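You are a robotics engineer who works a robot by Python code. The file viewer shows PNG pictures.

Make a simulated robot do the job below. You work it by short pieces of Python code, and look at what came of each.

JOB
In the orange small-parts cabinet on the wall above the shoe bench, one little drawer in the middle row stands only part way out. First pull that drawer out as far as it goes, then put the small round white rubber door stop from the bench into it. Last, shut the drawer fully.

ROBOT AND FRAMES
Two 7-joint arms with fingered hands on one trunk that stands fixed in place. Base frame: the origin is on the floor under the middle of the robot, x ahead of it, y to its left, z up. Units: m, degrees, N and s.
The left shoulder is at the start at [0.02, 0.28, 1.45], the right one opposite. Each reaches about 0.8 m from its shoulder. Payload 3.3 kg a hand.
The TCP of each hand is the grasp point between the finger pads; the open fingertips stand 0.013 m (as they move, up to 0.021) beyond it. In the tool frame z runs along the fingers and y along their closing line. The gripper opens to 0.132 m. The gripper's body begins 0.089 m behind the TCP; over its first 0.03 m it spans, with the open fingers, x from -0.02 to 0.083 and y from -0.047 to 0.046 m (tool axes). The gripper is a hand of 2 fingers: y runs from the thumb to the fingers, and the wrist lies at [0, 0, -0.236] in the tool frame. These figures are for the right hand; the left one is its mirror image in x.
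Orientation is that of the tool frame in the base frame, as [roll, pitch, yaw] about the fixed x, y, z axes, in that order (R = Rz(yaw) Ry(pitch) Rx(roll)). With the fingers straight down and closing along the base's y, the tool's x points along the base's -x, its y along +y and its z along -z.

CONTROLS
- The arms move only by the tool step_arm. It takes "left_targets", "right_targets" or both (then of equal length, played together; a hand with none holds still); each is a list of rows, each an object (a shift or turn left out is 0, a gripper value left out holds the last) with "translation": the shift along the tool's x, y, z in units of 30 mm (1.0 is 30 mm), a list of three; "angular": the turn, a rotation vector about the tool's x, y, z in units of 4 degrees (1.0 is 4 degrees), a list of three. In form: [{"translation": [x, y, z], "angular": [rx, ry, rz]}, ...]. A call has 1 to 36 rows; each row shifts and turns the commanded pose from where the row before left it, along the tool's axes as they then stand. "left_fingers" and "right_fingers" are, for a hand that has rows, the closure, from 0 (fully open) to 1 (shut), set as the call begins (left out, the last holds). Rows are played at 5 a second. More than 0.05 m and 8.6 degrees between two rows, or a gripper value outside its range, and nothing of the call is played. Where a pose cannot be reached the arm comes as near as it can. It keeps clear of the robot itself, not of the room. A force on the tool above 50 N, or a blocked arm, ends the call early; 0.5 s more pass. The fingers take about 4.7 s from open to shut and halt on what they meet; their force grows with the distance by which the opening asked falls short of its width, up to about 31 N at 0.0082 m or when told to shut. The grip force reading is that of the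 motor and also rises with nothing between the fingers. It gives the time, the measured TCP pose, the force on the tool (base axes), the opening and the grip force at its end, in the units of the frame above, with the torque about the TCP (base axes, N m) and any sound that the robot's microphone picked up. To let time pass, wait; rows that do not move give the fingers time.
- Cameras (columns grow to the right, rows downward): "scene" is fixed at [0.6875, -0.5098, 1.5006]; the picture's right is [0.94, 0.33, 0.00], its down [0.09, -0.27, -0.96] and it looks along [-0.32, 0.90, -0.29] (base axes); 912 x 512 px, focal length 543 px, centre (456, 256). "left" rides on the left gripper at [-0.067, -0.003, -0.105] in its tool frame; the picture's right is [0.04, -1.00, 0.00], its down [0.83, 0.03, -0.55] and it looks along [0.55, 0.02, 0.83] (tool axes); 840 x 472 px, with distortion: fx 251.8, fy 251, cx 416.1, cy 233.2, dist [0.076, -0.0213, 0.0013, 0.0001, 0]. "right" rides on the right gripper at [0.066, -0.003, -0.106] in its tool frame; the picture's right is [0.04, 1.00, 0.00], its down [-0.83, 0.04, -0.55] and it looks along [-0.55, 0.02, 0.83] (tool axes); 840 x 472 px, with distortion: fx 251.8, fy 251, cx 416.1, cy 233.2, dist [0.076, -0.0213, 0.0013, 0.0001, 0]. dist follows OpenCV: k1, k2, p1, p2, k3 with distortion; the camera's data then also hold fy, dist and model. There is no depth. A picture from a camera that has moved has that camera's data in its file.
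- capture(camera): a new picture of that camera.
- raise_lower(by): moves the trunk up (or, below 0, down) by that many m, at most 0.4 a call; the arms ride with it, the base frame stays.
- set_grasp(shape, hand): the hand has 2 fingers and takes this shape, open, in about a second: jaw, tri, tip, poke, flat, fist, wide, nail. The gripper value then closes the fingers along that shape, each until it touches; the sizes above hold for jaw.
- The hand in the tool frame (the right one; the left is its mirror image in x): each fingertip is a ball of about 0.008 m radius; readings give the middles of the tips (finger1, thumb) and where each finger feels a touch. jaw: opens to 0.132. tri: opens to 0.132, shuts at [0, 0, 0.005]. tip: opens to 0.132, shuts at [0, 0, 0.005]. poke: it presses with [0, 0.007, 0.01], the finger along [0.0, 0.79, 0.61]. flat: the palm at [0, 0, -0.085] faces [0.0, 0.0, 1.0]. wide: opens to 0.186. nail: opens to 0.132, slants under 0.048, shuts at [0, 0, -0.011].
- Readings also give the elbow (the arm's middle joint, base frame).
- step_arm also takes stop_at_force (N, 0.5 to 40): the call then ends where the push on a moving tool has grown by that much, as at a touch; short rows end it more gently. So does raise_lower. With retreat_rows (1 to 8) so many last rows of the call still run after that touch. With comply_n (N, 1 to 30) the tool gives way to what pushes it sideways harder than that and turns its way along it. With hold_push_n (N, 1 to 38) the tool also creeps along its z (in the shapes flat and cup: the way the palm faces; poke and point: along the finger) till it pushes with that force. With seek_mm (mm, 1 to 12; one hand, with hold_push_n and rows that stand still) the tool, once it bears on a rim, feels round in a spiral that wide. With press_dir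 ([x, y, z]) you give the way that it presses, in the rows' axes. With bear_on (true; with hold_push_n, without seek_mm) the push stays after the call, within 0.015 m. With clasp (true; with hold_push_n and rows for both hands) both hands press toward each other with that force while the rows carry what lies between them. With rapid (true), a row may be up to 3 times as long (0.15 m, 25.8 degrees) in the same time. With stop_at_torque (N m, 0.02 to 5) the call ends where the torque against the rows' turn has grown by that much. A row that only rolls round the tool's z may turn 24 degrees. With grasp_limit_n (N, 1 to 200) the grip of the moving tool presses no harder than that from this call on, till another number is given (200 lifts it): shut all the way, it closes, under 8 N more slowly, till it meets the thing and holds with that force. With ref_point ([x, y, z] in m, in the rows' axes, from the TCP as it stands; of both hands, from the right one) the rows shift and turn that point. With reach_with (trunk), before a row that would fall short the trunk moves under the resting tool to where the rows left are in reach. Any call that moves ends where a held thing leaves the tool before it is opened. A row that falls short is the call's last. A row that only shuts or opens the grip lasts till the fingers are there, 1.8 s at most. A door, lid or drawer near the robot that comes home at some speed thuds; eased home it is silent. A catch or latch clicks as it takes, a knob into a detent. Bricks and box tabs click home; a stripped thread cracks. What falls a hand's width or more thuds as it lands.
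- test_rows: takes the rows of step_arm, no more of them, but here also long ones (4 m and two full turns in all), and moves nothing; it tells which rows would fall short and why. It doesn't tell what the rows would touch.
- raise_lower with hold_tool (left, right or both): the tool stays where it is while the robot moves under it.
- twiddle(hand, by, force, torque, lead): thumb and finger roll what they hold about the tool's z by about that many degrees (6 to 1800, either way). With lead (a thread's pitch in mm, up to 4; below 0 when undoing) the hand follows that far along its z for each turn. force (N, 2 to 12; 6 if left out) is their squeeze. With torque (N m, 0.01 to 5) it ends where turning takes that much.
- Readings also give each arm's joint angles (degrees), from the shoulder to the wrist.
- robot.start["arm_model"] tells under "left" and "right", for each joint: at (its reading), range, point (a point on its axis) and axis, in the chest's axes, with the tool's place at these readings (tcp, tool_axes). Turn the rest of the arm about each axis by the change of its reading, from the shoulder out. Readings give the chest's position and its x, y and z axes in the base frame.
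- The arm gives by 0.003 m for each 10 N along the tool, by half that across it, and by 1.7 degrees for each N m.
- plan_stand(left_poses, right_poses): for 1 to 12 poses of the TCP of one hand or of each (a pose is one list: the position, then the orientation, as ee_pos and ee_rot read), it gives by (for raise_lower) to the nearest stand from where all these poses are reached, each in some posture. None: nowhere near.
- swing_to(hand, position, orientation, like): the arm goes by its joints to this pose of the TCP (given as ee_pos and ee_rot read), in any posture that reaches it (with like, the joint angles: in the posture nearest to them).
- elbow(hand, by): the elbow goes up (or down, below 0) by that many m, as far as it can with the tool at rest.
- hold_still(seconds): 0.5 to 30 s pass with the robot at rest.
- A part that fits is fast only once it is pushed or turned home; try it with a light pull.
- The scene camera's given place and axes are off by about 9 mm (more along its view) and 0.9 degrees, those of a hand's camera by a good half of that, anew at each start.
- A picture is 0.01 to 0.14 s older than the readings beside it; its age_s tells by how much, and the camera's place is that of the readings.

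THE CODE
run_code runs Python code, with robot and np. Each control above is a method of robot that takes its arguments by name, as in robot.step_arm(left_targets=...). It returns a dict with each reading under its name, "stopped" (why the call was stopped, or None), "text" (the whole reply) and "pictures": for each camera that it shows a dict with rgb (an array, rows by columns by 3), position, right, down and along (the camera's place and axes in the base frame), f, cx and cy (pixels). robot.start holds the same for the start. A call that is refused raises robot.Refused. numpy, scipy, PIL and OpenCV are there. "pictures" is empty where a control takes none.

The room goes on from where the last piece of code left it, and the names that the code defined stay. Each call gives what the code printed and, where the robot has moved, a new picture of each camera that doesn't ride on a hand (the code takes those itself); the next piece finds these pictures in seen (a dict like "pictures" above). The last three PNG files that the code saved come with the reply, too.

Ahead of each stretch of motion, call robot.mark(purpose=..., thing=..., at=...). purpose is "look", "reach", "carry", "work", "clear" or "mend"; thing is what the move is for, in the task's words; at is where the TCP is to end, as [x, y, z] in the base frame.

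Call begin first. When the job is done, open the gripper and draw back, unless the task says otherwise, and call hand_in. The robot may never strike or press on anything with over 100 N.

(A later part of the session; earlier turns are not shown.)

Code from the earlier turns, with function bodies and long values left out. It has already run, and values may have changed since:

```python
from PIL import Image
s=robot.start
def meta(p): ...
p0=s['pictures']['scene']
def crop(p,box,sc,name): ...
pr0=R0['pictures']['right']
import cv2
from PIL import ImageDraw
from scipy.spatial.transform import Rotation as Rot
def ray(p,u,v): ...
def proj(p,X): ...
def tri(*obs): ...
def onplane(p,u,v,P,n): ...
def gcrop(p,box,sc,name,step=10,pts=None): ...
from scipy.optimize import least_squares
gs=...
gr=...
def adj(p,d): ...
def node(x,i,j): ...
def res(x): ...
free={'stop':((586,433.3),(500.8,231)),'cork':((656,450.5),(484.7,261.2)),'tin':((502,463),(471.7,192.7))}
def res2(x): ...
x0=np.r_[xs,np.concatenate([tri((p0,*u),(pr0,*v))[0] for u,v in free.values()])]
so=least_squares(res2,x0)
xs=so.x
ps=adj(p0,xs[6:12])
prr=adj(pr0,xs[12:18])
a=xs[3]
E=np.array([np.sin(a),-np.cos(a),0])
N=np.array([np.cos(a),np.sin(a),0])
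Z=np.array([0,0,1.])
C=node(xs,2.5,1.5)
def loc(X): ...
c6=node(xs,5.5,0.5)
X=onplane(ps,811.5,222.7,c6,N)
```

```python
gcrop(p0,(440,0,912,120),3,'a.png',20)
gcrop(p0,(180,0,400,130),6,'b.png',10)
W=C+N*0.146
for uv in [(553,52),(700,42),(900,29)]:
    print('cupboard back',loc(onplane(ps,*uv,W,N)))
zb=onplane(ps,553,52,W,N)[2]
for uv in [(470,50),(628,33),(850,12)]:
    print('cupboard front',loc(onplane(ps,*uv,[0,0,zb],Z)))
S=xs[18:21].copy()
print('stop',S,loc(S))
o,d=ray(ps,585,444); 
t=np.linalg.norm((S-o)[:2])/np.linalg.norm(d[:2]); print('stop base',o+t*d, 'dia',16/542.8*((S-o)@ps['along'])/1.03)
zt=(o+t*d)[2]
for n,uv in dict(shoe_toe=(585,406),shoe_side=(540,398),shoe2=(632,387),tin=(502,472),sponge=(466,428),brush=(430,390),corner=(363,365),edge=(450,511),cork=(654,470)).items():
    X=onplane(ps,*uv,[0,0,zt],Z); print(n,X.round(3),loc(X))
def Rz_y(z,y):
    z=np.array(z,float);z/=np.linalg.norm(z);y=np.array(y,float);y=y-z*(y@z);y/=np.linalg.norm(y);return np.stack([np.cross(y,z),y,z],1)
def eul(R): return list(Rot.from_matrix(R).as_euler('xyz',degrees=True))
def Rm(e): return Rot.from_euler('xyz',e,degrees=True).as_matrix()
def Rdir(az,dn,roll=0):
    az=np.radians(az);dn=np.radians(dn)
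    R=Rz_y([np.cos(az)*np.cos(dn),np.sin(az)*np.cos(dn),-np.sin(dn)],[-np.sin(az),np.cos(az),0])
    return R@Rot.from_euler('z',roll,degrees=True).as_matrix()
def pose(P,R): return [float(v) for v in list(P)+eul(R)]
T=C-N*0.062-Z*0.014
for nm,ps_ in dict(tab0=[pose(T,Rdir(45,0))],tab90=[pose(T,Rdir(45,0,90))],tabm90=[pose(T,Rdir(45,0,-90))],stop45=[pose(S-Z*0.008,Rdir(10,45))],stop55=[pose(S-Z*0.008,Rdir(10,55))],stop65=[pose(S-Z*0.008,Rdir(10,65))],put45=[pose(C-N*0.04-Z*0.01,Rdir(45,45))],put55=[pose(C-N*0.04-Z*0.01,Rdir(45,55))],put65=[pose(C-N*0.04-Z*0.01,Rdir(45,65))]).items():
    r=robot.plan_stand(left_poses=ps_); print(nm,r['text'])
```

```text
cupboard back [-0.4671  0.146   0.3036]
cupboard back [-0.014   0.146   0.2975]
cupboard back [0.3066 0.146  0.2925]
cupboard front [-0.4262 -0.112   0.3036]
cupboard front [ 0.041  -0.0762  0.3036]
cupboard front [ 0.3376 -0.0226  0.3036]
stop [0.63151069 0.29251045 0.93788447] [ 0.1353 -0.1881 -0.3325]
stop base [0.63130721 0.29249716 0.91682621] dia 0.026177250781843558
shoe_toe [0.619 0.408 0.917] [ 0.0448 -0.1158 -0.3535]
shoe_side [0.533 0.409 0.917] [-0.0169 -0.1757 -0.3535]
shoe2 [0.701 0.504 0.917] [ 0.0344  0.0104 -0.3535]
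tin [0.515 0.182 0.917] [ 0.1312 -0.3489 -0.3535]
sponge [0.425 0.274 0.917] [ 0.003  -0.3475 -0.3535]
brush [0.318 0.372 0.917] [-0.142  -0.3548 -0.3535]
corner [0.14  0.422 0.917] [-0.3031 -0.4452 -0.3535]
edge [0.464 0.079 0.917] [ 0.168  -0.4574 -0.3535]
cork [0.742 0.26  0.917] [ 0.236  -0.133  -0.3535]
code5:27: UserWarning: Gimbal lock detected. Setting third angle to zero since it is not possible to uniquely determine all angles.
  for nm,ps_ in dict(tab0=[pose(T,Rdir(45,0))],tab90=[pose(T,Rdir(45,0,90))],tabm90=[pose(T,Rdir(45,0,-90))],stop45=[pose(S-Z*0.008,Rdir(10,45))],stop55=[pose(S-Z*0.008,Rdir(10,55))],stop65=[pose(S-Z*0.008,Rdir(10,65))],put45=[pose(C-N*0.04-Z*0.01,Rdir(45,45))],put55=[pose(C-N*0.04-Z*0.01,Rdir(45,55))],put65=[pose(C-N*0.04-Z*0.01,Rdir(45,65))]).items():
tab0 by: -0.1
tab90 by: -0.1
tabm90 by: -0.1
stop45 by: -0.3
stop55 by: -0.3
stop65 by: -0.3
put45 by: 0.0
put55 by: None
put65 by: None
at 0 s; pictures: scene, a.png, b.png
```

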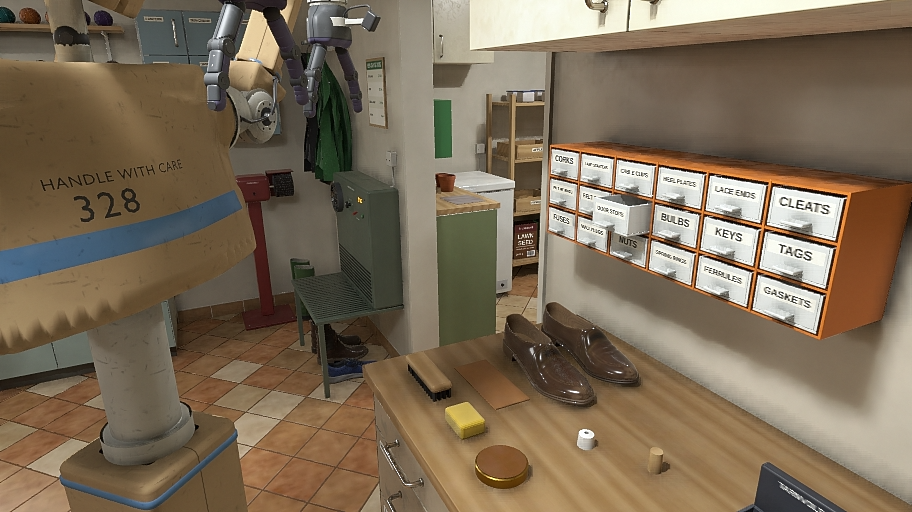

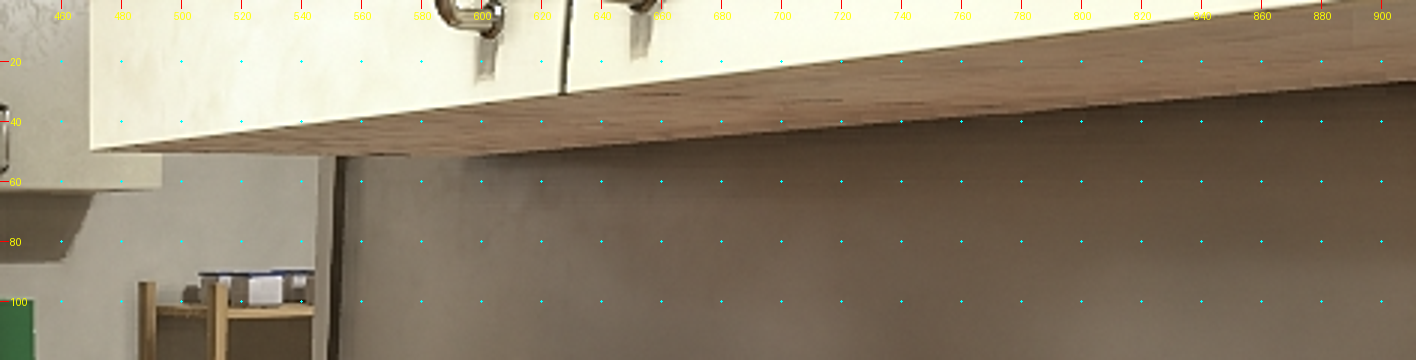

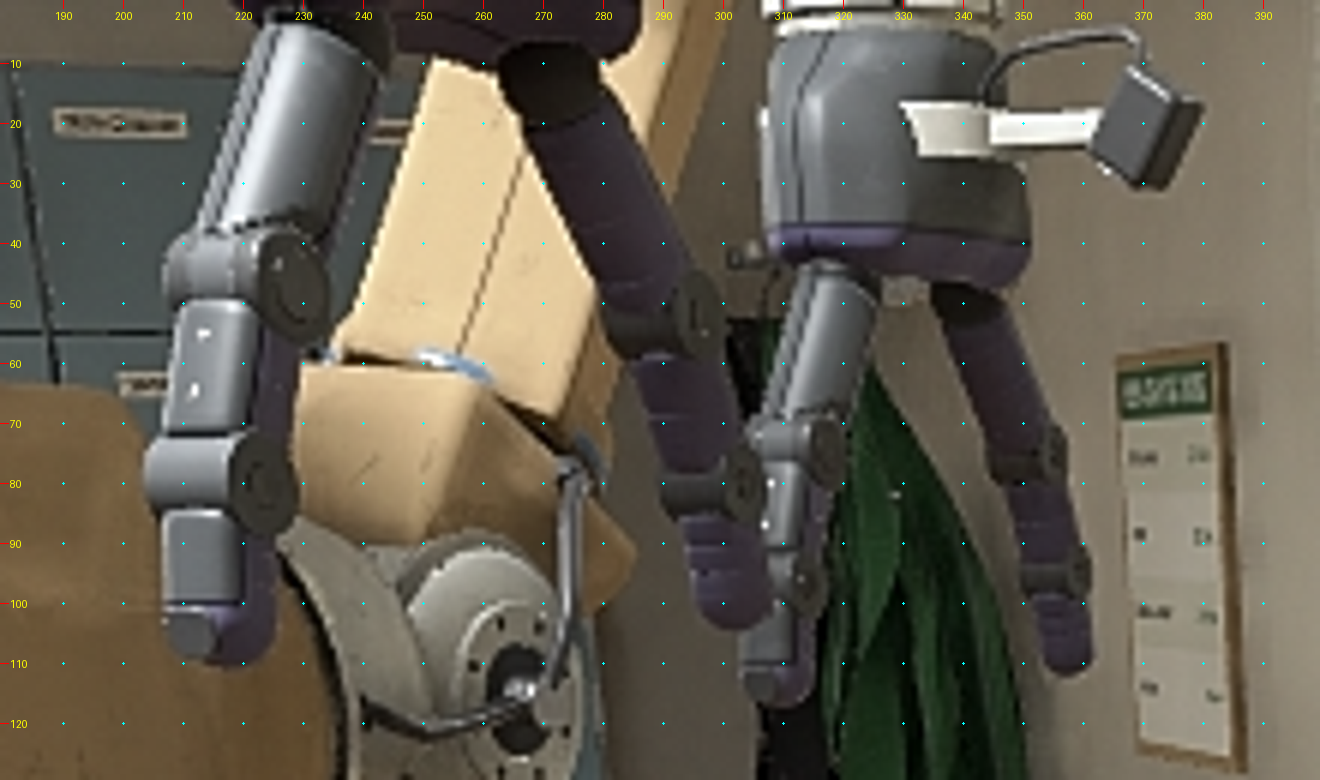

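```python
import warnings; warnings.filterwarnings('ignore')
for uv in [(470,49.5),(628,31),(850,2.5)]:
    print('cupboard front',loc(onplane(ps,*uv,[0,0,C[2]+0.297],Z)), loc(onplane(ps,*uv,C-N*0.17,N)))
am=s['arm_model']['left']; q0=np.array(am['at']); rng=np.array(am['range'])
PT=np.array(am['point']);AX=np.array(am['axis']);AX/=np.linalg.norm(AX,axis=1)[:,None]
def fk(q,ch=None):
    cp,cR=ch if ch is not None else CH
    R=np.eye(3);t=np.zeros(3);pts=[]
    Rs=Rot.from_rotvec(AX*np.radians(q-q0)[:,None]).as_matrix()
    for i in range(7):
        pts.append(R@PT[i]+t)
        t=t+R@(PT[i]-Rs[i]@PT[i]);R=R@Rs[i]
    P=R@np.array(am['tcp'])+t; Rt=R@np.array(am['tool_axes']).T
    return cp+cR@P,cR@Rt,np.array([cp+cR@p for p in pts])
def chest(r): return (np.array(r['chest position']),np.array(r['chest axes']).T)
CH=chest(s)
print(fk(q0))
def ik(P,R,qs,ch=None,w=1e-4):
    def f(q):
        p,r,_=fk(q,ch); return np.r_[(p-P)*10,Rot.from_matrix(r@R.T).as_rotvec()*2,(q-qs)*w]
    so=least_squares(f,np.clip(qs,rng[:,0]+.1,rng[:,1]-.1),bounds=(rng[:,0],rng[:,1]),max_nfev=60)
    return so.x,np.linalg.norm(so.fun[:6])
def rows_path(P0,R0,poses):
    rows=[]
    for P,R in poses:
        rows.append(dict(translation=[float(v) for v in R0.T@(P-P0)/0.03],angular=[float(v) for v in np.degrees(Rot.from_matrix(R0.T@R).as_rotvec())/4])); P0,R0=P,R
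    return rows
def interp(P0,R0,P1,R1,n,ease=True,via=None):
    rv=Rot.from_matrix(R0.T@R1).as_rotvec(); out=[]
    for k in range(1,n+1):
        u=k/n
        if ease: u=0.5*u+0.5*(3*u*u-2*u**3)
        P=P0+(P1-P0)*u if via is None else (1-u)**2*P0+2*u*(1-u)*via+u*u*P1
        out.append((P,R0@Rot.from_rotvec(rv*u).as_matrix()))
    return out
P0=np.array(s['left_ee_pos']);R0=Rm(s['left_ee_rot'])
for nm,R in dict(r0=Rdir(45,0),r90=Rdir(45,0,90),rm90=Rdir(45,0,-90),d25=Rdir(45,25)).items():
    rows=rows_path(P0,R0,interp(P0,R0,T-N*0.07,R,24)+interp(T-N*0.07,R,T,R,4))
    print(nm,robot.test_rows(left_targets=rows)['text'])
    q=q0.copy()
    for k,(P,Rr) in enumerate(interp(P0,R0,T-N*0.07,R,24)+interp(T-N*0.07,R,T,R,4)):
        q,e=ik(P,Rr,q)
        if k%4==3: print('   ',q.round(0),round(e,3),fk(q)[2][3].round(2))
```

```text
cupboard front [-0.2989 -0.178   0.297 ] [-0.3143 -0.17    0.2979]
cupboard front [ 0.1333 -0.1609  0.297 ] [ 0.1433 -0.17    0.296 ]
cupboard front [ 0.4215 -0.169   0.297 ] [ 0.4221 -0.17    0.2969]
(array([0.21447756, 0.26946544, 1.4644773 ]), array([[-1.0000095 , -0.0017006 ,  0.00290004],
       [-0.00170735,  0.99999925, -0.00169902],
       [-0.00289775, -0.001797  , -1.0000095 ]]), array([[0.0214602 , 0.21320539, 1.4506476 ],
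       [0.0214472 , 0.27920554, 1.4506486 ],
       [0.02628342, 0.32721583, 1.52346735],
       [0.0529299 , 0.41909469, 1.70567735],
       [0.15170328, 0.24624353, 1.7251393 ],
       [0.21375034, 0.2699198 , 1.70087955],
       [0.21394034, 0.26983736, 1.64587895]]))
r0 left hand would fall short: row 12, 13, 14, 15, 16, 17, 18, 19, 20, 21, 22, 23, 24 (row 12: joint 2, 5 at its end (1 is at the shoulder); short by 0.011 m and 3.0 degrees; another posture of the arm reaches the last pose; with reach_with the robot looks for a place from which the rows are in reach)
left fingertips at the last pose, as now bent (base frame): [[0.575, 0.533, 1.258], [0.681, 0.427, 1.258]]
    [  -6.  143.   59.  127.  -79.   55. -100.] 0.0 [0.06 0.43 1.7 ]
    [-13. 143.  57. 136. -76.  30. -84.] 0.0 [0.09 0.43 1.69]
    [-31. 147.  57. 142. -84.  -3. -65.] 0.047 [0.17 0.42 1.66]
    [-48. 147.  45. 131. -84. -37. -61.] 0.329 [0.22 0.42 1.61]
    [-66. 147.  45. 112. -84. -60. -60.] 0.497 [0.26 0.42 1.54]
    [-66. 147.  31. 104. -51. -70. -79.] 0.761 [0.26 0.43 1.53]
    [-66. 147.  26.  93. -36. -64. -92.] 0.678 [0.26 0.43 1.53]
r90 left hand would fall short: row 2, 3, 4, 5, 6, 7, 8, 9, 10, 11, 12, 13, 14, 15, 16, 17, 18, 19, 20, 21, 22, 23, 24 (row 2: joint 2, 5 at its end (1 is at the shoulder); short by 0.012 m and 3.0 degrees; another posture of the arm reaches the last pose; with reach_with the robot looks for a place from which the rows are in reach)
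left fingertips at the last pose, as now bent (base frame): [[0.628, 0.48, 1.332], [0.628, 0.48, 1.183]]
    [ -11.  147.   61.  124.  -84.   56. -112.] 0.095 [0.08 0.42 1.7 ]
    [ -19.  147.   60.  130.  -84.   34. -113.] 0.286 [0.12 0.42 1.69]
    [ -31.  147.   53.  131.  -84.    6. -120.] 0.518 [0.17 0.42 1.66]
    [ -47.  147.   47.  123.  -84.  -26. -131.] 0.686 [0.22 0.42 1.61]
    [ -66.  147.   48.  109.  -84.  -55. -144.] 0.676 [0.26 0.42 1.54]
    [ -66.  147.   31.  104.  -51.  -70. -169.] 0.761 [0.26 0.43 1.53]
    [ -66.  147.   29.   95.  -46.  -64. -172.] 0.704 [0.26 0.43 1.53]
rm90 left hand would fall short: row 9, 10, 11, 12, 13, 14, 15, 16, 17, 18, 19, 20, 21, 22, 23, 24 (row 9: joint 4 at its end (1 is at the shoulder); short by 0.009 m and 3.0 degrees; another posture of the arm reaches the last pose; with reach_with the robot looks for a place from which the rows are in reach)
left fingertips at the last pose, as now bent (base frame): [[0.628, 0.48, 1.184], [0.628, 0.48, 1.333]]
    [ -5. 134.  60. 129. -78.  53. -91.] 0.0 [0.05 0.47 1.67]
    [ -7. 121.  58. 142. -74.  26. -68.] 0.0 [0.06 0.52 1.62]
    [ -2. 147.   5. 144. -28. -17. -52.] 0.194 [0.06 0.44 1.7 ]
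    [-50. 147.  35. 140. -84. -62.  15.] 0.111 [0.23 0.42 1.59]
    [-66. 147.  39. 115. -78. -71.  20.] 0.41 [0.26 0.42 1.53]
    [-66. 147.  31. 104. -51. -70.  11.] 0.762 [0.26 0.43 1.53]
    [-66. 147.  26.  93. -36. -64.  -2.] 0.678 [0.26 0.43 1.53]
d25 left hand would fall short: row 16, 17, 18, 19, 20, 22, 24 (row 16: joint 2, 5 at its end (1 is at the shoulder); short by 0.01 m and 2.0 degrees; another posture of the arm reaches the last pose; with reach_with the robot looks for a place from which the rows are in reach)
left fingertips at the last pose, as now bent (base frame): [[0.575, 0.532, 1.255], [0.681, 0.427, 1.255]]
    [  -8.  144.   58.  124.  -80.   56. -102.] 0.0 [0.07 0.43 1.7 ]
    [-14. 143.  55. 128. -77.  36. -91.] 0.0 [0.1  0.44 1.69]
    [-26. 146.  49. 129. -75.  10. -79.] 0.0 [0.15 0.42 1.67]
    [-47. 147.  53. 121. -84. -17. -70.] 0.026 [0.22 0.42 1.61]
    [-64. 147.  56. 105. -84. -38. -70.] 0.13 [0.26 0.42 1.55]
    [-66. 147.  47.  98. -69. -44. -75.] 0.341 [0.26 0.42 1.54]
    [-66. 147.  40.  84. -51. -39. -90.] 0.322 [0.26 0.42 1.53]
at 0 s; pictures: scene
```

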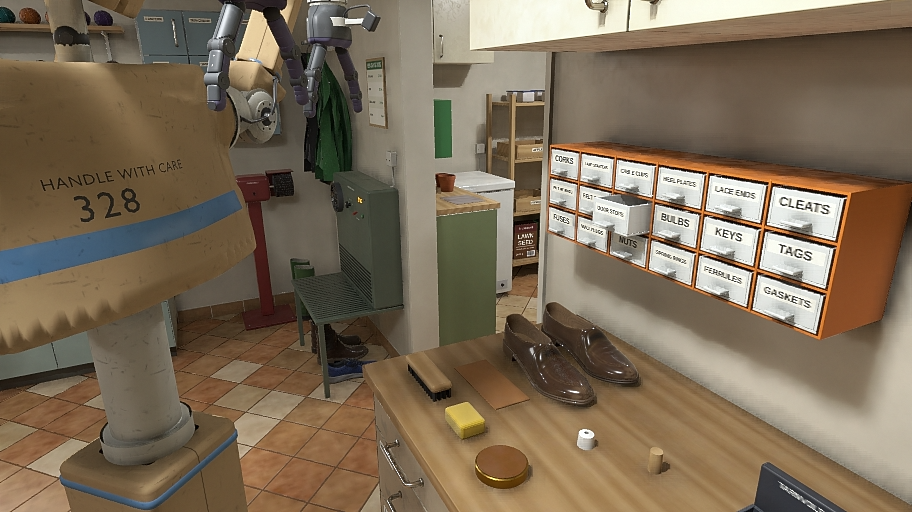

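```python
rs=np.random.default_rng(0)
def margin(q): return np.min(np.minimum(q-rng[:,0],rng[:,1]-q))
def allik(P,R,ch,n=40):
    out=[]
    for _ in range(n):
        q,e=ik(P,R,rs.uniform(rng[:,0],rng[:,1]),ch,w=1e-5)
        if e<2e-3 and all(np.abs(q-o).max()>14 for o in out): out.append(q)
    return sorted(out,key=lambda q:q[0])
def chz(dz): return (np.array(s['chest position'])+[0,0,dz],np.array(s['chest axes']).T)
import time;t0=time.time()
for nm,(P,R,dz) in dict(pre=(T-N*0.09,Rdir(45,0),0),tab=(T,Rdir(45,0),0),tab15=(T,Rdir(40,15),0),put45=(C-N*0.045-Z*0.01,Rdir(45,45),0),put45b=(C-N*0.045-Z*0.01,Rdir(35,45),0),put45c=(C-N*0.045+Z*0.05,Rdir(35,45),-0.15),stop=(S-Z*0.008,Rdir(15,45),-0.15)).items():
    print(nm)
    for q in allik(P,R,chz(dz),30): print('  ',q.round(0),round(margin(q)),fk(q,chz(dz))[2][3].round(2))
print(time.time()-t0)
```

```text
pre
   [23. -9. -9. 89. 57. -8. 68.] 14 [0.16 0.23 1.2 ]
   [ 23. -23.  11.  92.  38.  -0.  57.] 0 [0.15 0.17 1.21]
   [ 29.   8. -36.  83.  79. -25.  82.] 5 [0.18 0.3  1.21]
   [  62.   31.  -73.   83.  -80. -114.  -98.] 1 [0.26 0.41 1.34]
   [  70.   36.  -91.   90.  -51. -108. -115.] 7 [0.26 0.43 1.37]
   [  77.   37. -105.   93.  -27. -105. -130.] 10 [0.26 0.43 1.39]
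   [  83.   36. -120.   94.    0. -105. -146.] 10 [0.27 0.43 1.41]
tab
   [35. -7.  7. 70. 42. -4. 73.] 16 [0.21 0.25 1.23]
   [ 37. -16.  24.  73.  30.   2.  60.] 7 [0.21 0.21 1.24]
   [ 38.  11. -27.  64.  61. -24.  97.] 23 [0.22 0.32 1.24]
   [ 42. -23.  42.  74.  16.   6.  48.] 0 [0.22 0.18 1.26]
   [ 46.  23. -60.  60.  69. -46. 118.] 15 [0.23 0.37 1.27]
   [ 58.  30. -89.  61.  68. -66. 137.] 16 [0.25 0.4  1.31]
   [  69.   34. -110.   66.   55.  -79.  161.] 11 [0.26 0.42 1.35]
   [  82.   36. -120.   75.    6.  -85. -151.] 21 [0.27 0.43 1.4 ]
   [ 84. -23. 137.  69. -47.  -8. -11.] 0 [0.29 0.18 1.4 ]
   [  84.   34. -119.   74.  -18.  -85. -130.] 28 [0.27 0.42 1.41]
   [  86.   31. -119.   71.  -39.  -83. -110.] 28 [0.28 0.41 1.42]
   [  89.   22. -129.   63.  -62.  -74.  -82.] 18 [0.3  0.37 1.43]
   [  92.   12. -147.   60.  -69.  -60.  -62.] 0 [0.31 0.32 1.44]
tab15
   [ 37.   6.  -9.  79.  52. -39.  77.] 29 [0.22 0.31 1.23]
   [ 37.  -4.   6.  80.  46. -31.  65.] 19 [0.22 0.26 1.24]
   [ 38.  17. -26.  78.  56. -49.  92.] 28 [0.22 0.35 1.24]
   [ 43.  28. -44.  78.  55. -60. 110.] 29 [0.22 0.4  1.27]
   [ 46. -23.  38.  83.  30. -19.  41.] 0 [0.24 0.18 1.28]
   [ 57.  42. -72.  82.  35. -73. 149.] 23 [0.22 0.45 1.33]
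   [ 63.  45. -79.  84.  20. -75. 167.] 5 [0.22 0.47 1.35]
   [  70.   47.  -85.   85.    0.  -76. -172.] 0 [0.23 0.47 1.38]
   [  76.   46.  -91.   84.  -17.  -76. -153.] 19 [0.24 0.47 1.4 ]
   [  85.   43. -101.   82.  -36.  -73. -131.] 41 [0.25 0.46 1.42]
   [  91.   39. -111.   80.  -46.  -69. -115.] 36 [0.26 0.44 1.45]
   [  99.   32. -127.   78.  -54.  -61.  -95.] 20 [0.28 0.41 1.48]
   [ 99. -23. 141.  83. -25. -17. -20.] 0 [0.3  0.18 1.47]
put45
   [ 59.  21. -22.  62.  20. -84. 118.] 31 [0.27 0.37 1.33]
   [ 61.  26. -21.  61. -23. -84. 156.] 16 [0.27 0.4  1.35]
   [ 64.   9. -13.  49.  57. -71.  76.] 27 [0.29 0.32 1.35]
   [  76.   30.  -41.   48.  -59.  -70. -162.] 10 [0.28 0.41 1.41]
   [ 78.  -7.  40.  43.  66. -27.  35.] 16 [0.31 0.26 1.41]
   [ 86. -12.  68.  49.  59.  -7.  17.] 11 [0.31 0.24 1.44]
   [ 98. -14. 103.  57.  39.  11.  -8.] 9 [0.31 0.23 1.49]
   [ 106.   23. -129.   47.  -60.  -10. -109.] 18 [0.29 0.37 1.51]
   [108. -11. 130.  62.  17.  18. -29.] 12 [0.3  0.25 1.52]
put45b
   [ 54.  22. -10.  69.   1. -82. 120.] 33 [0.26 0.38 1.31]
   [ 54.  20. -10.  68.  17. -82. 105.] 33 [0.26 0.37 1.31]
   [ 55.  24. -10.  68. -15. -82. 135.] 33 [0.26 0.4  1.32]
   [ 60.   8.  -2.  59.  55. -71.  61.] 29 [0.29 0.32 1.33]
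   [ 63.  31. -20.  61. -50. -75. 172.] 0 [0.26 0.42 1.36]
   [  70.   34.  -33.   57.  -60.  -66. -172.] 0 [0.26 0.43 1.39]
   [  84.   38.  -65.   54.  -65.  -47. -150.] 19 [0.27 0.44 1.44]
   [ 88. -14.  77.  59.  54. -13.  -2.] 9 [0.31 0.24 1.45]
   [ 110.   31. -130.   60.  -53.  -11. -115.] 17 [0.27 0.41 1.52]
   [ 115.   26. -147.   63.  -45.   -4. -104.] 0 [0.27 0.4  1.54]
   [116.  -3. 147.  69.   8.  10. -52.] 0 [0.29 0.28 1.56]
put45c
   [ 87.  19. -18.  51.  18. -96.  97.] 19 [0.3  0.37 1.31]
   [ 91.  22. -10.  46. -37. -93. 143.] 22 [0.29 0.38 1.33]
   [ 99.  24. -18.  34. -55. -85. 161.] 11 [0.28 0.39 1.37]
   [106.   5.   4.  13.  64. -62.  48.] 11 [0.29 0.31 1.41]
   [107.  23. -34.  21. -63. -72. 172.] 0 [0.28 0.38 1.4 ]
   [118.  15. 121.   2.  62.  48.  -6.] 0 [0.27 0.38 1.42]
   [122.   3. 108.  28.  59.  31. -13.] 25 [0.27 0.32 1.45]
   [128.  -1. 127.  45.  37.  37. -37.] 20 [0.26 0.3  1.47]
stop
   [ 34.  -2. -10.  67.  26. -56.  88.] 21 [0.21 0.26 1.07]
   [ 36. -13.   7.  65.  35. -48.  64.] 10 [0.21 0.22 1.09]
   [ 39.  16. -34.  69.  -4. -62. 140.] 32 [0.22 0.35 1.09]
   [ 41. -22.  25.  65.  38. -40.  45.] 1 [0.22 0.18 1.11]
   [ 47.  23. -48.  68. -21. -59. 167.] 5 [0.24 0.37 1.13]
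   [  68.   27.  -84.   65.  -36.  -46. -152.] 20 [0.27 0.39 1.2 ]
   [  81.   23. -111.   65.  -37.  -35. -129.] 36 [0.29 0.37 1.25]
   [ 93. -23. 147.  69.   3. -10. -43.] 0 [0.3  0.18 1.29]
9.313722848892212
at 0 s; pictures: none, as the robot has not moved
```

```python
ch=chz(-0.12)
Ppre=T-N*0.085
for roll in (90,-90):
    R=Rdir(45,5,roll)
    print('roll',roll,'cam side',(R@[-1,0,0]).round(2))
    for q in allik(Ppre,R,ch,50):
        if margin(q)<8: continue
        Pa=fk(q0,ch)[0]; dev=0;zmin=9;zmax=0;nmax=-9;L=0;Pp=Pa;ang=0;Rp=fk(q0,ch)[1];ymin=9
        for u in np.linspace(0,1,30):
            P,Rr,pts=fk(q0+(q-q0)*u,ch); dd=Ppre-Pa; t=np.clip((P-Pa)@dd/(dd@dd),0,1)
            dev=max(dev,np.linalg.norm(P-Pa-t*dd));zmin=min(zmin,P[2]);zmax=max(zmax,P[2]);nmax=max(nmax,loc(P)[1]);L+=np.linalg.norm(P-Pp);Pp=P;ang+=Rot.from_matrix(Rp.T@Rr).magnitude();Rp=Rr;ymin=min(ymin,P[1])
        print('  ',q.round(0),round(margin(q)),'dev %.2f z %.2f %.2f nmax %.2f L %.2f ang %.0f ymin %.2f'%(dev,zmin,zmax,nmax,L,np.degrees(ang),ymin))
print(robot.plan_stand(left_poses=[pose(T,Rdir(45,5,90)),pose(S-Z*0.008,Rdir(15,45)),pose(C-N*0.045+Z*0.05,Rdir(38,45)),pose(C,Rdir(40,15))])['text'])
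```

```text
roll 90 cam side [ 0.71 -0.71  0.  ]
   [ 39. -11. -10. 100.  72. -26. -48.] 12 dev 0.32 z 1.26 1.59 nmax -0.09 L 0.94 ang 292 ymin 0.26
   [  69.   42.  -64.  104.  -38. -106.  115.] 9 dev 0.17 z 1.23 1.37 nmax -0.07 L 0.66 ang 304 ymin 0.27
   [  76.   45.  -77.  106.  -19. -105.  106.] 10 dev 0.16 z 1.24 1.37 nmax -0.07 L 0.64 ang 301 ymin 0.27
   [  82.   46.  -90.  106.   -2. -105.   97.] 10 dev 0.16 z 1.25 1.37 nmax -0.07 L 0.62 ang 299 ymin 0.27
   [  92.   44. -110.  105.   26. -106.   83.] 9 dev 0.16 z 1.26 1.39 nmax -0.07 L 0.61 ang 297 ymin 0.27
   [  98.   41. -121.  104.   42. -107.   75.] 8 dev 0.16 z 1.26 1.39 nmax -0.07 L 0.62 ang 295 ymin 0.27
roll -90 cam side [-0.71  0.71  0.  ]
   [  73.   44.  -71.  105.  -28. -106.  -69.] 9 dev 0.17 z 1.24 1.37 nmax -0.07 L 0.64 ang 151 ymin 0.27
   [  78.   46.  -82.  106.  -12. -105.  -77.] 10 dev 0.16 z 1.25 1.37 nmax -0.07 L 0.63 ang 152 ymin 0.27
   [  86.   46.  -98.  106.    9. -105.  -88.] 10 dev 0.16 z 1.25 1.38 nmax -0.07 L 0.62 ang 155 ymin 0.27
   [  97.   42. -119.  104.   39. -107. -103.] 8 dev 0.16 z 1.26 1.39 nmax -0.07 L 0.62 ang 161 ymin 0.27
by: -0.1
at 0 s; pictures: scene
```

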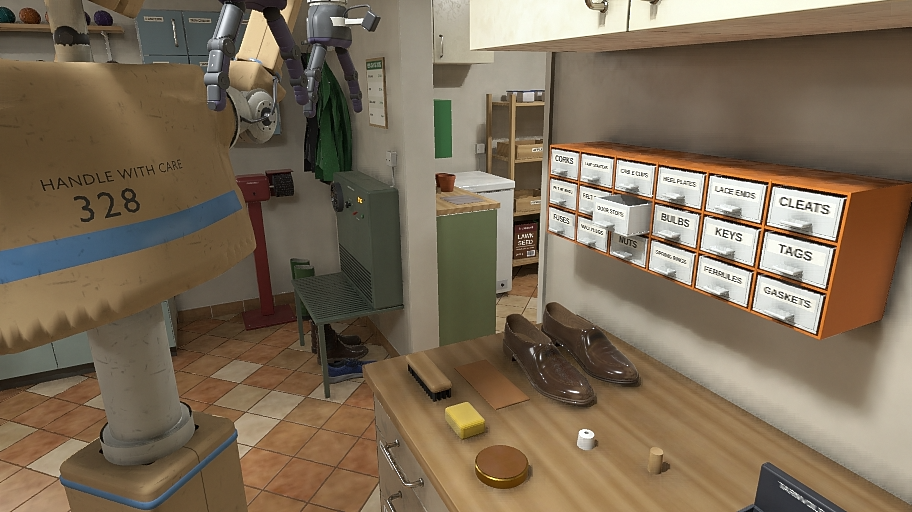

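```python
ch=chz(-0.11)
HP=np.array([[x,y,0.013] for x in(-.012,.012) for y in(-.083,.083)]+[[-.09,y,-.089] for y in(-.047,.047)])
for az,back in [(45,0.12),(33,0.10),(33,0.13),(25,0.10),(25,0.13)]:
    R=Rdir(az,0,-90); Ppre=T-R[:,2]*back
    for seed in ([73,44,-71,105,-28,-100,-69],[60,35,-50,105,-50,-90,-50]):
        q,e=ik(Ppre,R,np.array(seed,float),ch)
        best=None;zz=[]
        for u in np.linspace(0,1,40):
            P,Rr,pts=fk(q0+(q-q0)*u,ch); zz.append(P[2])
            for h in HP:
                l=loc(P+Rr@h)
                if best is None or l[1]>best[1]: best=l
        print(az,back,q.round(0),round(margin(q)),round(e,4),'nearest',best,np.round([min(zz),max(zz)],2))
R=Rdir(30,0,-90); Ppre=T-R[:,2]*0.13
q,e=ik(Ppre,R,np.array([65,40,-60,105,-40,-95,-60.]),ch)
for u in np.linspace(0,1,11):
    P,Rr,pts=fk(q0+(q-q0)*u,ch); print(round(u,1),loc(P),Rr[:,2].round(2),loc(pts[3]),loc(pts[5]))
```

```text
45 0.12 [  74.   42.  -79.  110.  -31. -114.  -61.] 1 0.0 nearest [-0.1007 -0.0472  0.0508] [1.22 1.37]
45 0.12 [  70.   41.  -72.  109.  -39. -115.  -58.] 0 0.0001 nearest [-0.1116 -0.0443  0.0431] [1.22 1.37]
33 0.1 [ 84.  55. -90. 118. -43. -98. -44.] 17 0.0001 nearest [-0.1082 -0.0689  0.0198] [1.21 1.36]
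33 0.1 [  69.   51.  -67.  116.  -68. -100.  -34.] 15 0.0001 nearest [-0.1467 -0.06    0.0049] [1.2  1.36]
33 0.13 [  75.   56.  -81.  124.  -40. -104.  -51.] 11 0.0 nearest [-0.1009 -0.0891  0.0453] [1.23 1.36]
33 0.13 [  59.   51.  -57.  123.  -60. -106.  -46.] 9 0.0 nearest [-0.1233 -0.0827  0.0343] [1.22 1.36]
25 0.1 [ 111.   53. -124.  121.  -60.  -88.  -10.] 23 0.0003 nearest [-0.1268 -0.0949 -0.0622] [1.15 1.36]
25 0.1 [  96.   54. -102.  120.  -84.  -91.    2.] 0 0.0003 nearest [-0.1767 -0.0796 -0.06  ] [1.15 1.36]
25 0.13 [ 85.  62. -89. 129. -64. -95. -25.] 15 0.0001 nearest [-0.1538 -0.0948 -0.0006] [1.2  1.36]
25 0.13 [ 67.  59. -64. 128. -80. -96. -22.] 4 0.0001 nearest [-0.1694 -0.0896  0.0021] [1.2  1.35]
0.0 [-0.1423 -0.5002  0.0841] [ 0. -0. -1.] [-0.3623 -0.5093  0.3253] [-0.1432 -0.5004  0.3205]
0.1 [-0.1451 -0.4109  0.0845] [ 0.27 -0.02 -0.96] [-0.4095 -0.4986  0.3002] [-0.1922 -0.4525  0.3124]
0.2 [-0.1607 -0.329   0.08  ] [ 0.47  0.01 -0.88] [-0.4484 -0.486   0.2657] [-0.2371 -0.4107  0.2883]
0.3 [-0.1799 -0.2589  0.0655] [ 0.62  0.08 -0.78] [-0.4764 -0.4711  0.2244] [-0.2703 -0.376   0.2499]
0.4 [-0.1933 -0.2033  0.0411] [ 0.72  0.16 -0.68] [-0.4915 -0.4537  0.1794] [-0.2863 -0.3495  0.2019]
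0.5 [-0.194 -0.163  0.011] [ 0.77  0.24 -0.59] [-0.4928 -0.4341  0.1342] [-0.2826 -0.3323  0.1503]
0.6 [-0.1792 -0.1384 -0.0178] [ 0.8   0.32 -0.5 ] [-0.4802 -0.4132  0.0924] [-0.2604 -0.326   0.101 ]
0.7 [-0.1504 -0.1291 -0.0386] [ 0.83  0.38 -0.41] [-0.4552 -0.3924  0.0574] [-0.2237 -0.3316  0.0589]
0.8 [-0.1122 -0.1347 -0.046 ] [ 0.84  0.44 -0.31] [-0.4196 -0.3732  0.0317] [-0.179  -0.3497  0.0261]
0.9 [-0.071  -0.1544 -0.0377] [ 0.86  0.48 -0.17] [-0.3764 -0.3574  0.0168] [-0.1335 -0.3788  0.0026]
1.0 [-0.0332 -0.1877 -0.014 ] [ 0.87  0.5  -0.  ] [-0.3286 -0.3466  0.0132] [-0.0936 -0.4162 -0.0141]
at 0 s; pictures: none, as the robot has not moved
```

```python
def show(r):
    for k in ('stopped','time_s','left_ee_pos','left_ee_rot','left_contact_force','left_wrist_torque','left_width','left_grip_force','left_fingertips','left_joint angles','left_elbow','chest position'):
        print(k,r.get(k))
    for k in r:
        if 'touch' in k or 'sound' in k or 'heard' in k: print(k,r[k])
    print('loc',loc(np.array(r['left_ee_pos'])))
def cur(r): return np.array(r['left_ee_pos']),Rm(r['left_ee_rot'])
robot.mark(purpose='reach',thing='pull tab of the part-open drawer',at=[float(v) for v in T])
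r=robot.raise_lower(by=-0.11); print(r['text'])
CH=chest(r)
Rt=Rdir(32,0,-90); Ppre=T-Rt[:,2]*0.125
q,e=ik(Ppre,Rt,np.array([80,56,-86,124,-40,-102,-48.]),CH); print(q.round(0),e)
qa=np.array(r['left_joint angles'])
near=max(loc(fk(qa+(q-qa)*u)[0]+fk(qa+(q-qa)*u)[1]@h)[1] for u in np.linspace(0,1,30) for h in HP); print('near',near)
if r['stopped'] is None and e<2e-3 and near<-0.078:
    try:
        r=robot.swing_to(hand='left',position=[float(v) for v in Ppre],orientation=[float(v) for v in eul(Rt)],like=[float(v) for v in q]); print(r['text'])
        p1=robot.capture(camera='left')['pictures']['left']; Image.fromarray(p1['rgb']).resize((1680,944),Image.BICUBIC).save('l.png'); r1=r
    except robot.Refused as ex: print('refused',ex)
```

```text
time_s: 1.9
left_ee_pos: [0.2168, 0.2721, 1.3523]
left_ee_rot: [-179.9, 0.0, -180.0]
left_contact_force: [0.9, 0.9, -0.4]
left_wrist_torque: [0.03, 0.0, -0.04]
left_width: 0.1323
left_grip_force: 0.1
left_shape: jaw
left_fingertips: [[-0.0004, 0.0738, 0.0047], [0.0003, -0.0747, 0.0048]]
left_joint angles: [-3.4, 146.7, 58.4, 119.6, -83.5, 69.9, -110.8]
left_elbow: [0.051, 0.4187, 1.5978]
right_ee_pos: [0.2835, 0.0083, 1.3771]
right_ee_rot: [-179.8, -0.1, -179.9]
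right_contact_force: [-0.1, -0.1, -0.1]
right_wrist_torque: [0.01, 0.02, -0.01]
right_width: 0.1317
right_grip_force: 0.1
right_shape: jaw
right_fingertips: [[0.0004, 0.0743, 0.0039], [-0.0008, -0.0738, 0.0045]]
right_joint angles: [165.3, -18.3, -123.7, 68.5, -55.3, 86.8, 92.8]
right_elbow: [0.1067, -0.168, 1.5954]
trunk travel left (down, up): [-0.621, 0.14]
chest position: [0.002, 0.0018, 1.3398]
chest axes: [[1.0, 0.0, -0.0051], [0.0, 1.0, -0.0015], [0.0051, 0.0015, 1.0]]
[  80.   57.  -86.  124.  -40. -101.  -49.] 8.004432732083711e-07
near -0.0879
time_s: 6.4
left_ee_pos: [0.5192, 0.4109, 1.2557]
left_ee_rot: [-90.3, 0.0, -58.0]
left_contact_force: [0.1, -0.1, 0.4]
left_wrist_torque: [-0.01, 0.0, -0.03]
left_width: 0.1323
left_grip_force: 0.0
left_shape: jaw
left_fingertips: [[-0.0004, 0.0738, 0.0047], [0.0003, -0.0747, 0.0048]]
left_joint angles: [76.5, 57.1, -81.7, 125.4, -39.9, -102.4, -51.1]
left_elbow: [0.1992, 0.5077, 1.3008]
right_ee_pos: [0.2839, 0.0084, 1.376]
right_ee_rot: [-179.8, -0.1, -180.0]
right_contact_force: [0.4, 0.1, 0.2]
right_wrist_torque: [-0.02, -0.02, 0.02]
right_width: 0.1317
right_grip_force: 0.1
right_shape: jaw
right_fingertips: [[0.0004, 0.0743, 0.0039], [-0.0008, -0.0738, 0.0045]]
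right_joint angles: [165.3, -18.1, -123.2, 68.8, -56.2, 86.5, 92.4]
right_elbow: [0.1045, -0.1642, 1.5953]
trunk travel left (down, up): [-0.621, 0.14]
chest position: [0.0039, 0.0015, 1.3396]
chest axes: [[1.0, 0.0, -0.0062], [0.0, 1.0, -0.002], [0.0062, 0.002, 1.0]]
at 6 s; pictures: scene, l.png
```

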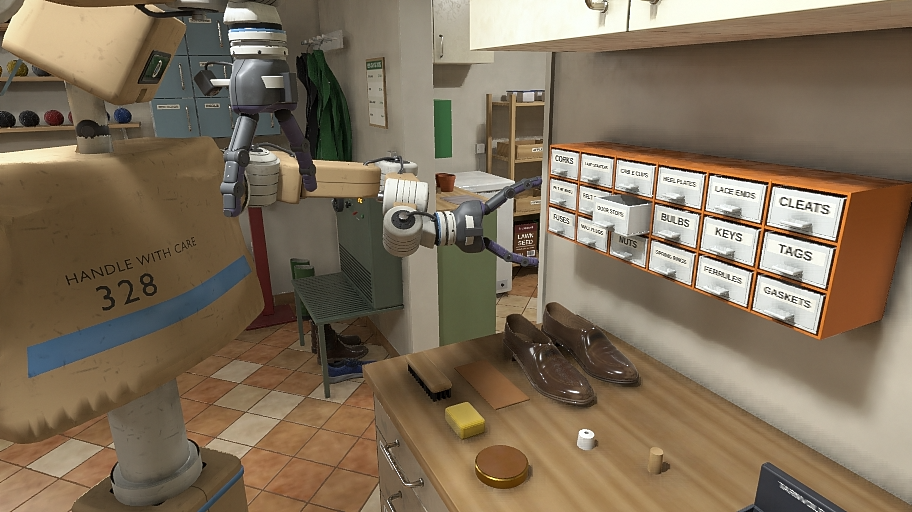

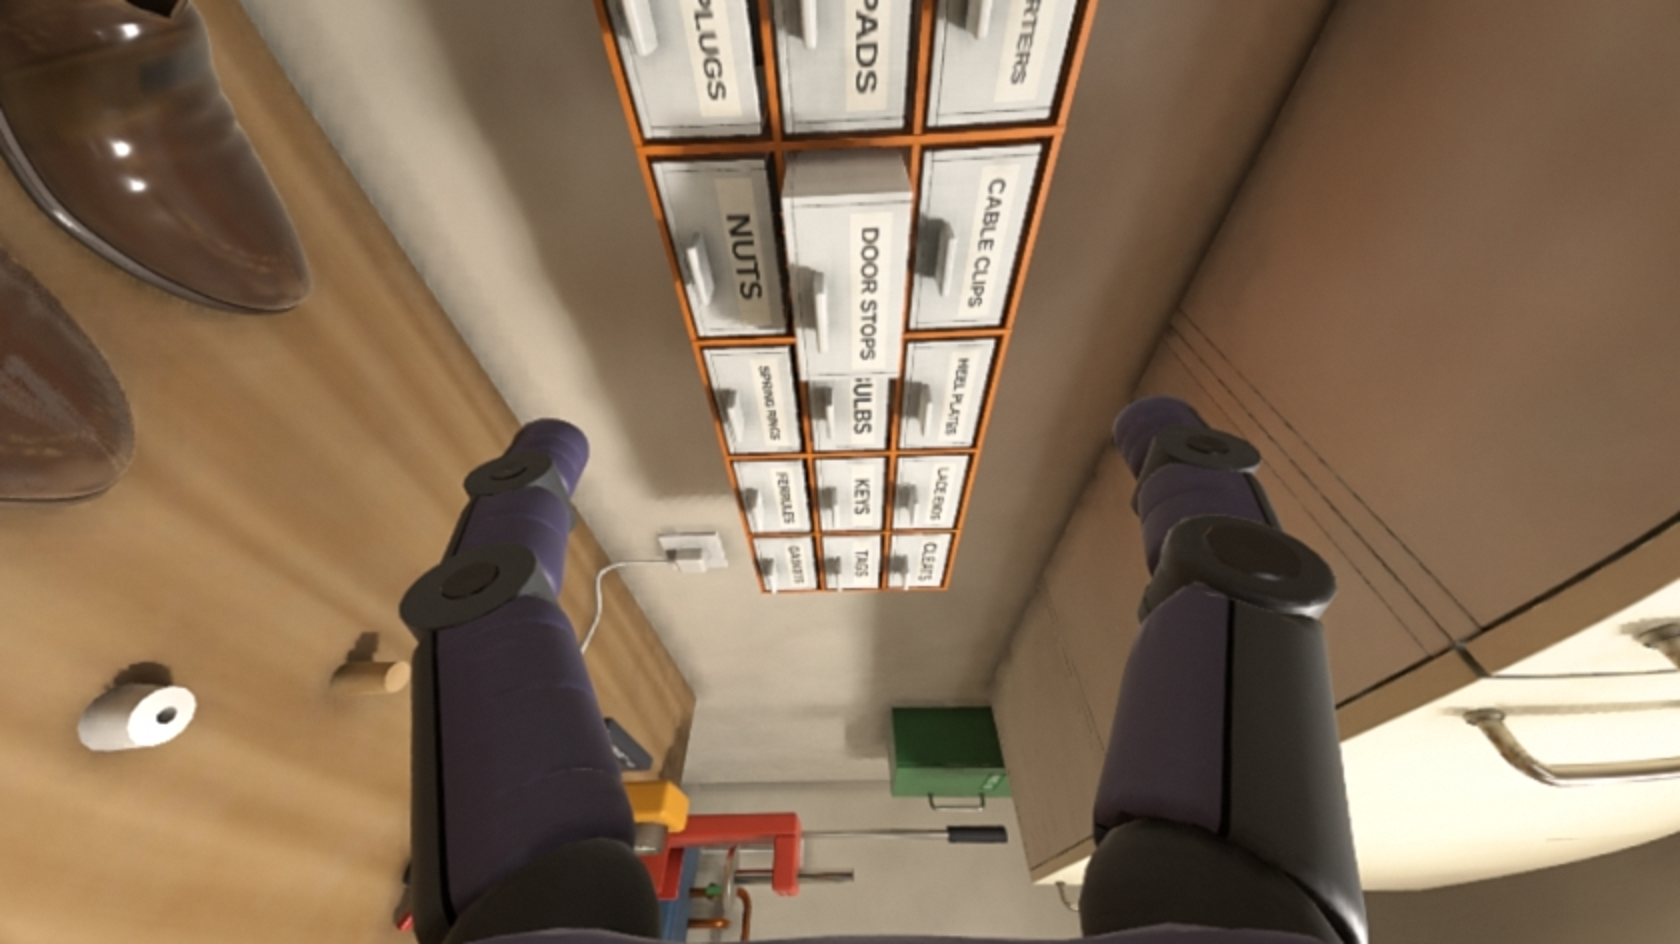

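```python
s1=seen['scene']
P,R=cur(r1); tips=np.array([P+R@np.array(t) for t in r1['left_fingertips']])
print(proj(ps,tips),proj(p1,tips))
gcrop(p1,(310,55,545,240),6,'a.png',10,pts=proj(p1,[node(xs,i,j) for i in(2,3,4) for j in range(4)]+[T]))
gcrop(p1,(380,85,470,200),11,'b.png',5)
gcrop(s1,(490,165,570,280),9,'c.png',5,pts=proj(ps,tips))
```

```text
[[539.50080877 268.10350607]
 [542.8922451  186.88814497]] [[265.41496436 222.74751043]
 [561.11209792 213.85167665]]
at 6 s; pictures: a.png, b.png, c.png
```

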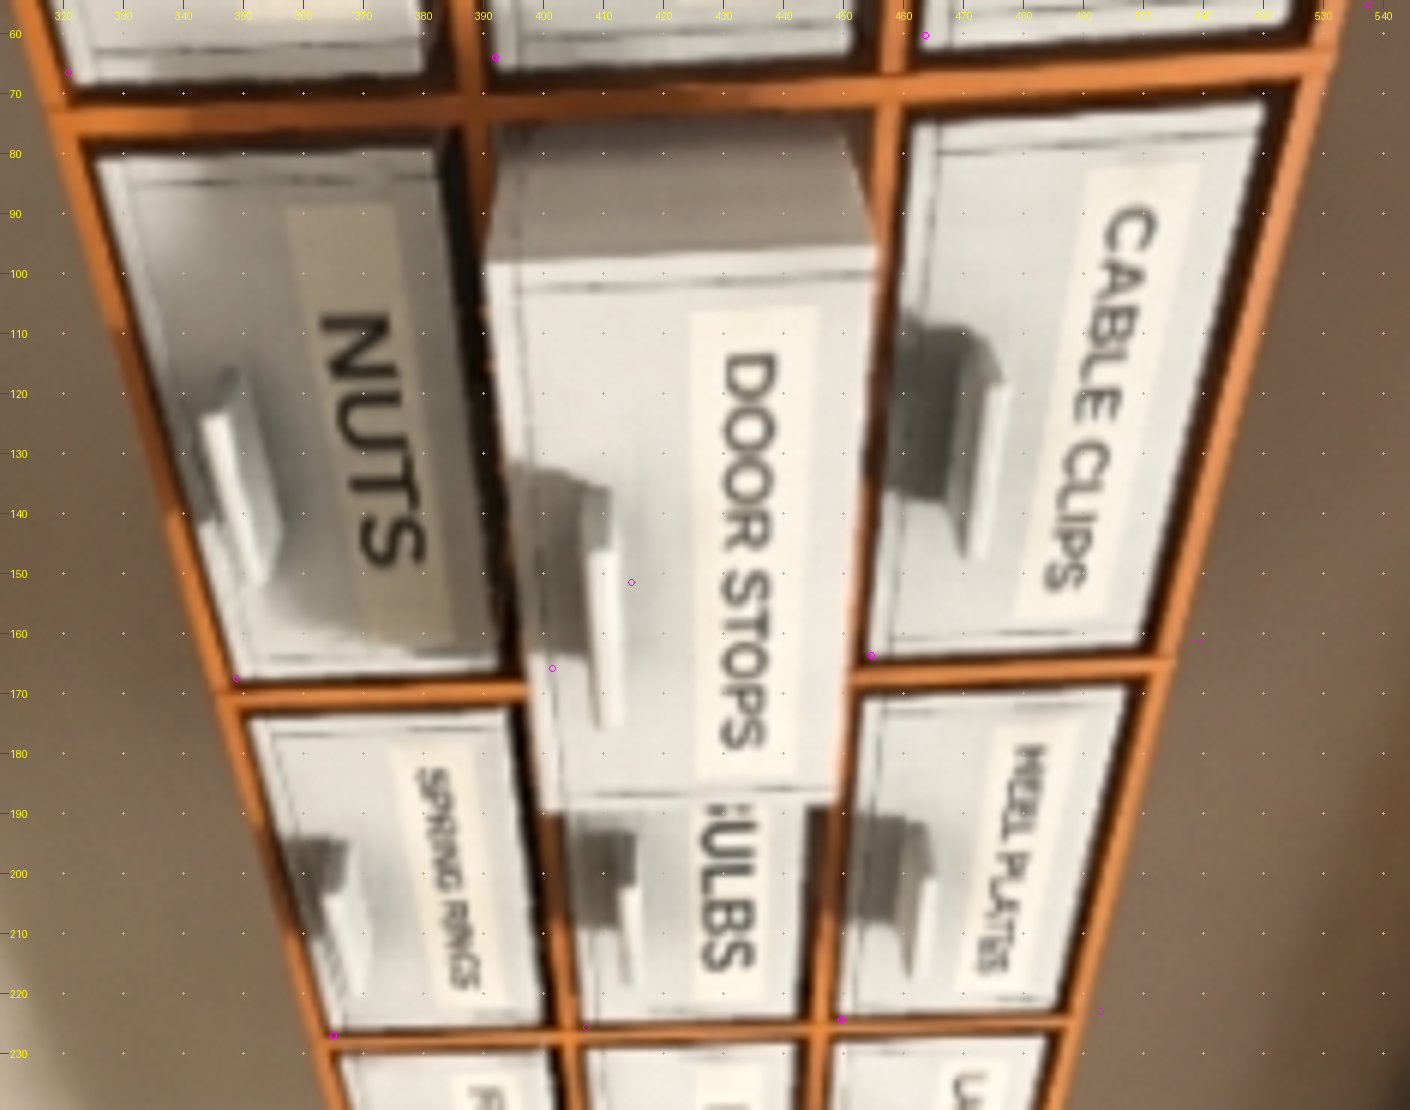

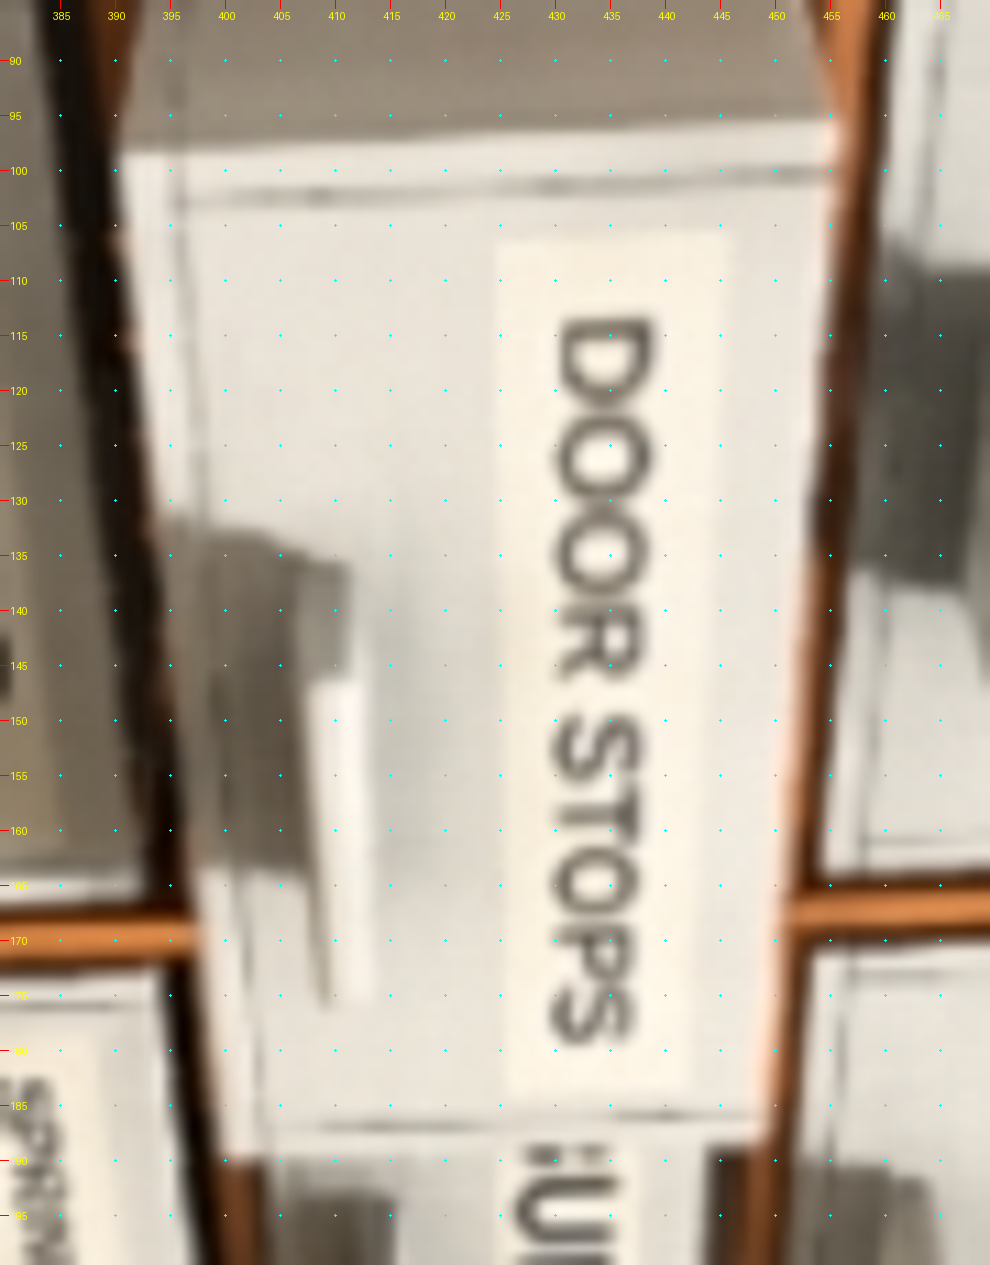

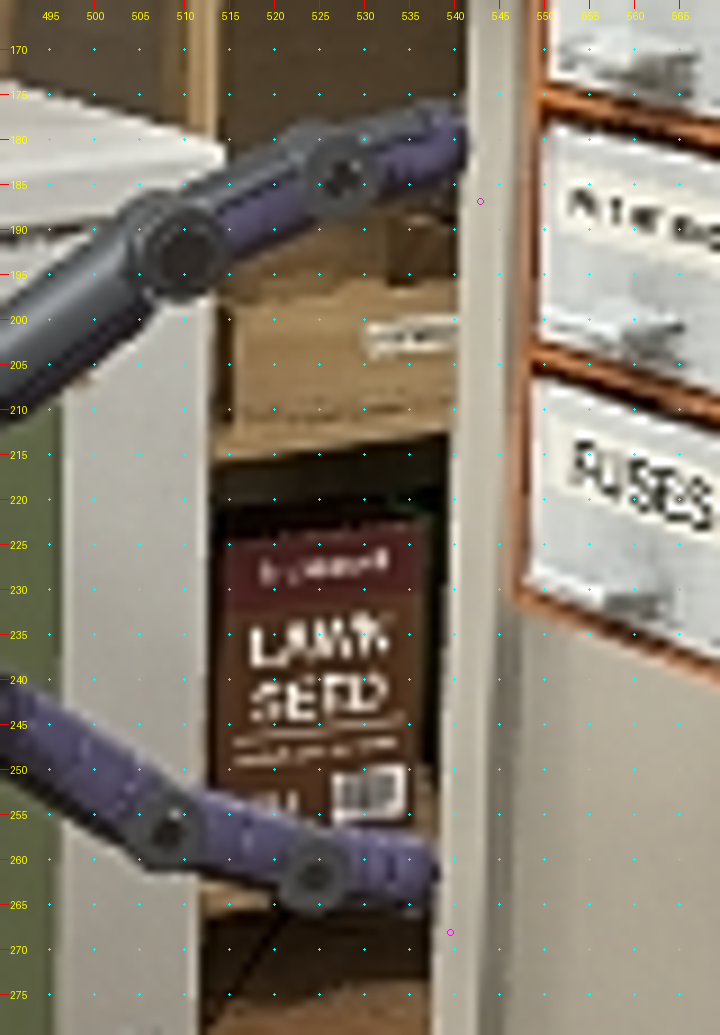

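```python
def multi(items,name):
    ims=[]
    for it in items:
        gcrop(*it[:3],'_t.jpg',*it[3:]); ims.append(Image.open('_t.jpg').copy())
    W_=sum(i.width for i in ims);H_=max(i.height for i in ims);o=Image.new('RGB',(W_,H_));x=0
    for i in ims: o.paste(i,(x,0));x+=i.width
    o.save(name)
multi([(p1,(245,200,305,260),12,5),(p1,(548,190,608,250),12,5)],'a.png')
multi([(pr0,(215,190,275,250),12,5),(pr0,(542,200,602,260),12,5)],'b.png')
def tipsof(r,h):
    P=np.array(r[h+'_ee_pos']);R=Rm(r[h+'_ee_rot']); return np.array([P+R@np.array(t) for t in r[h+'_fingertips']])
print(proj(ps,tipsof(s,'left')),proj(ps,tipsof(s,'right')),proj(ps,tipsof(r1,'right')))
gcrop(s1,(210,165,330,225),11,'c.png',5)
```

```text
[[360.04570496 112.47726591]
 [311.10743778 117.92641177]] [[304.5495321  104.4131893 ]
 [219.36762052 111.06436547]] [[313.20722389 192.34333498]
 [235.07030401 219.02121568]]
at 6 s; pictures: a.png, b.png, c.png
```

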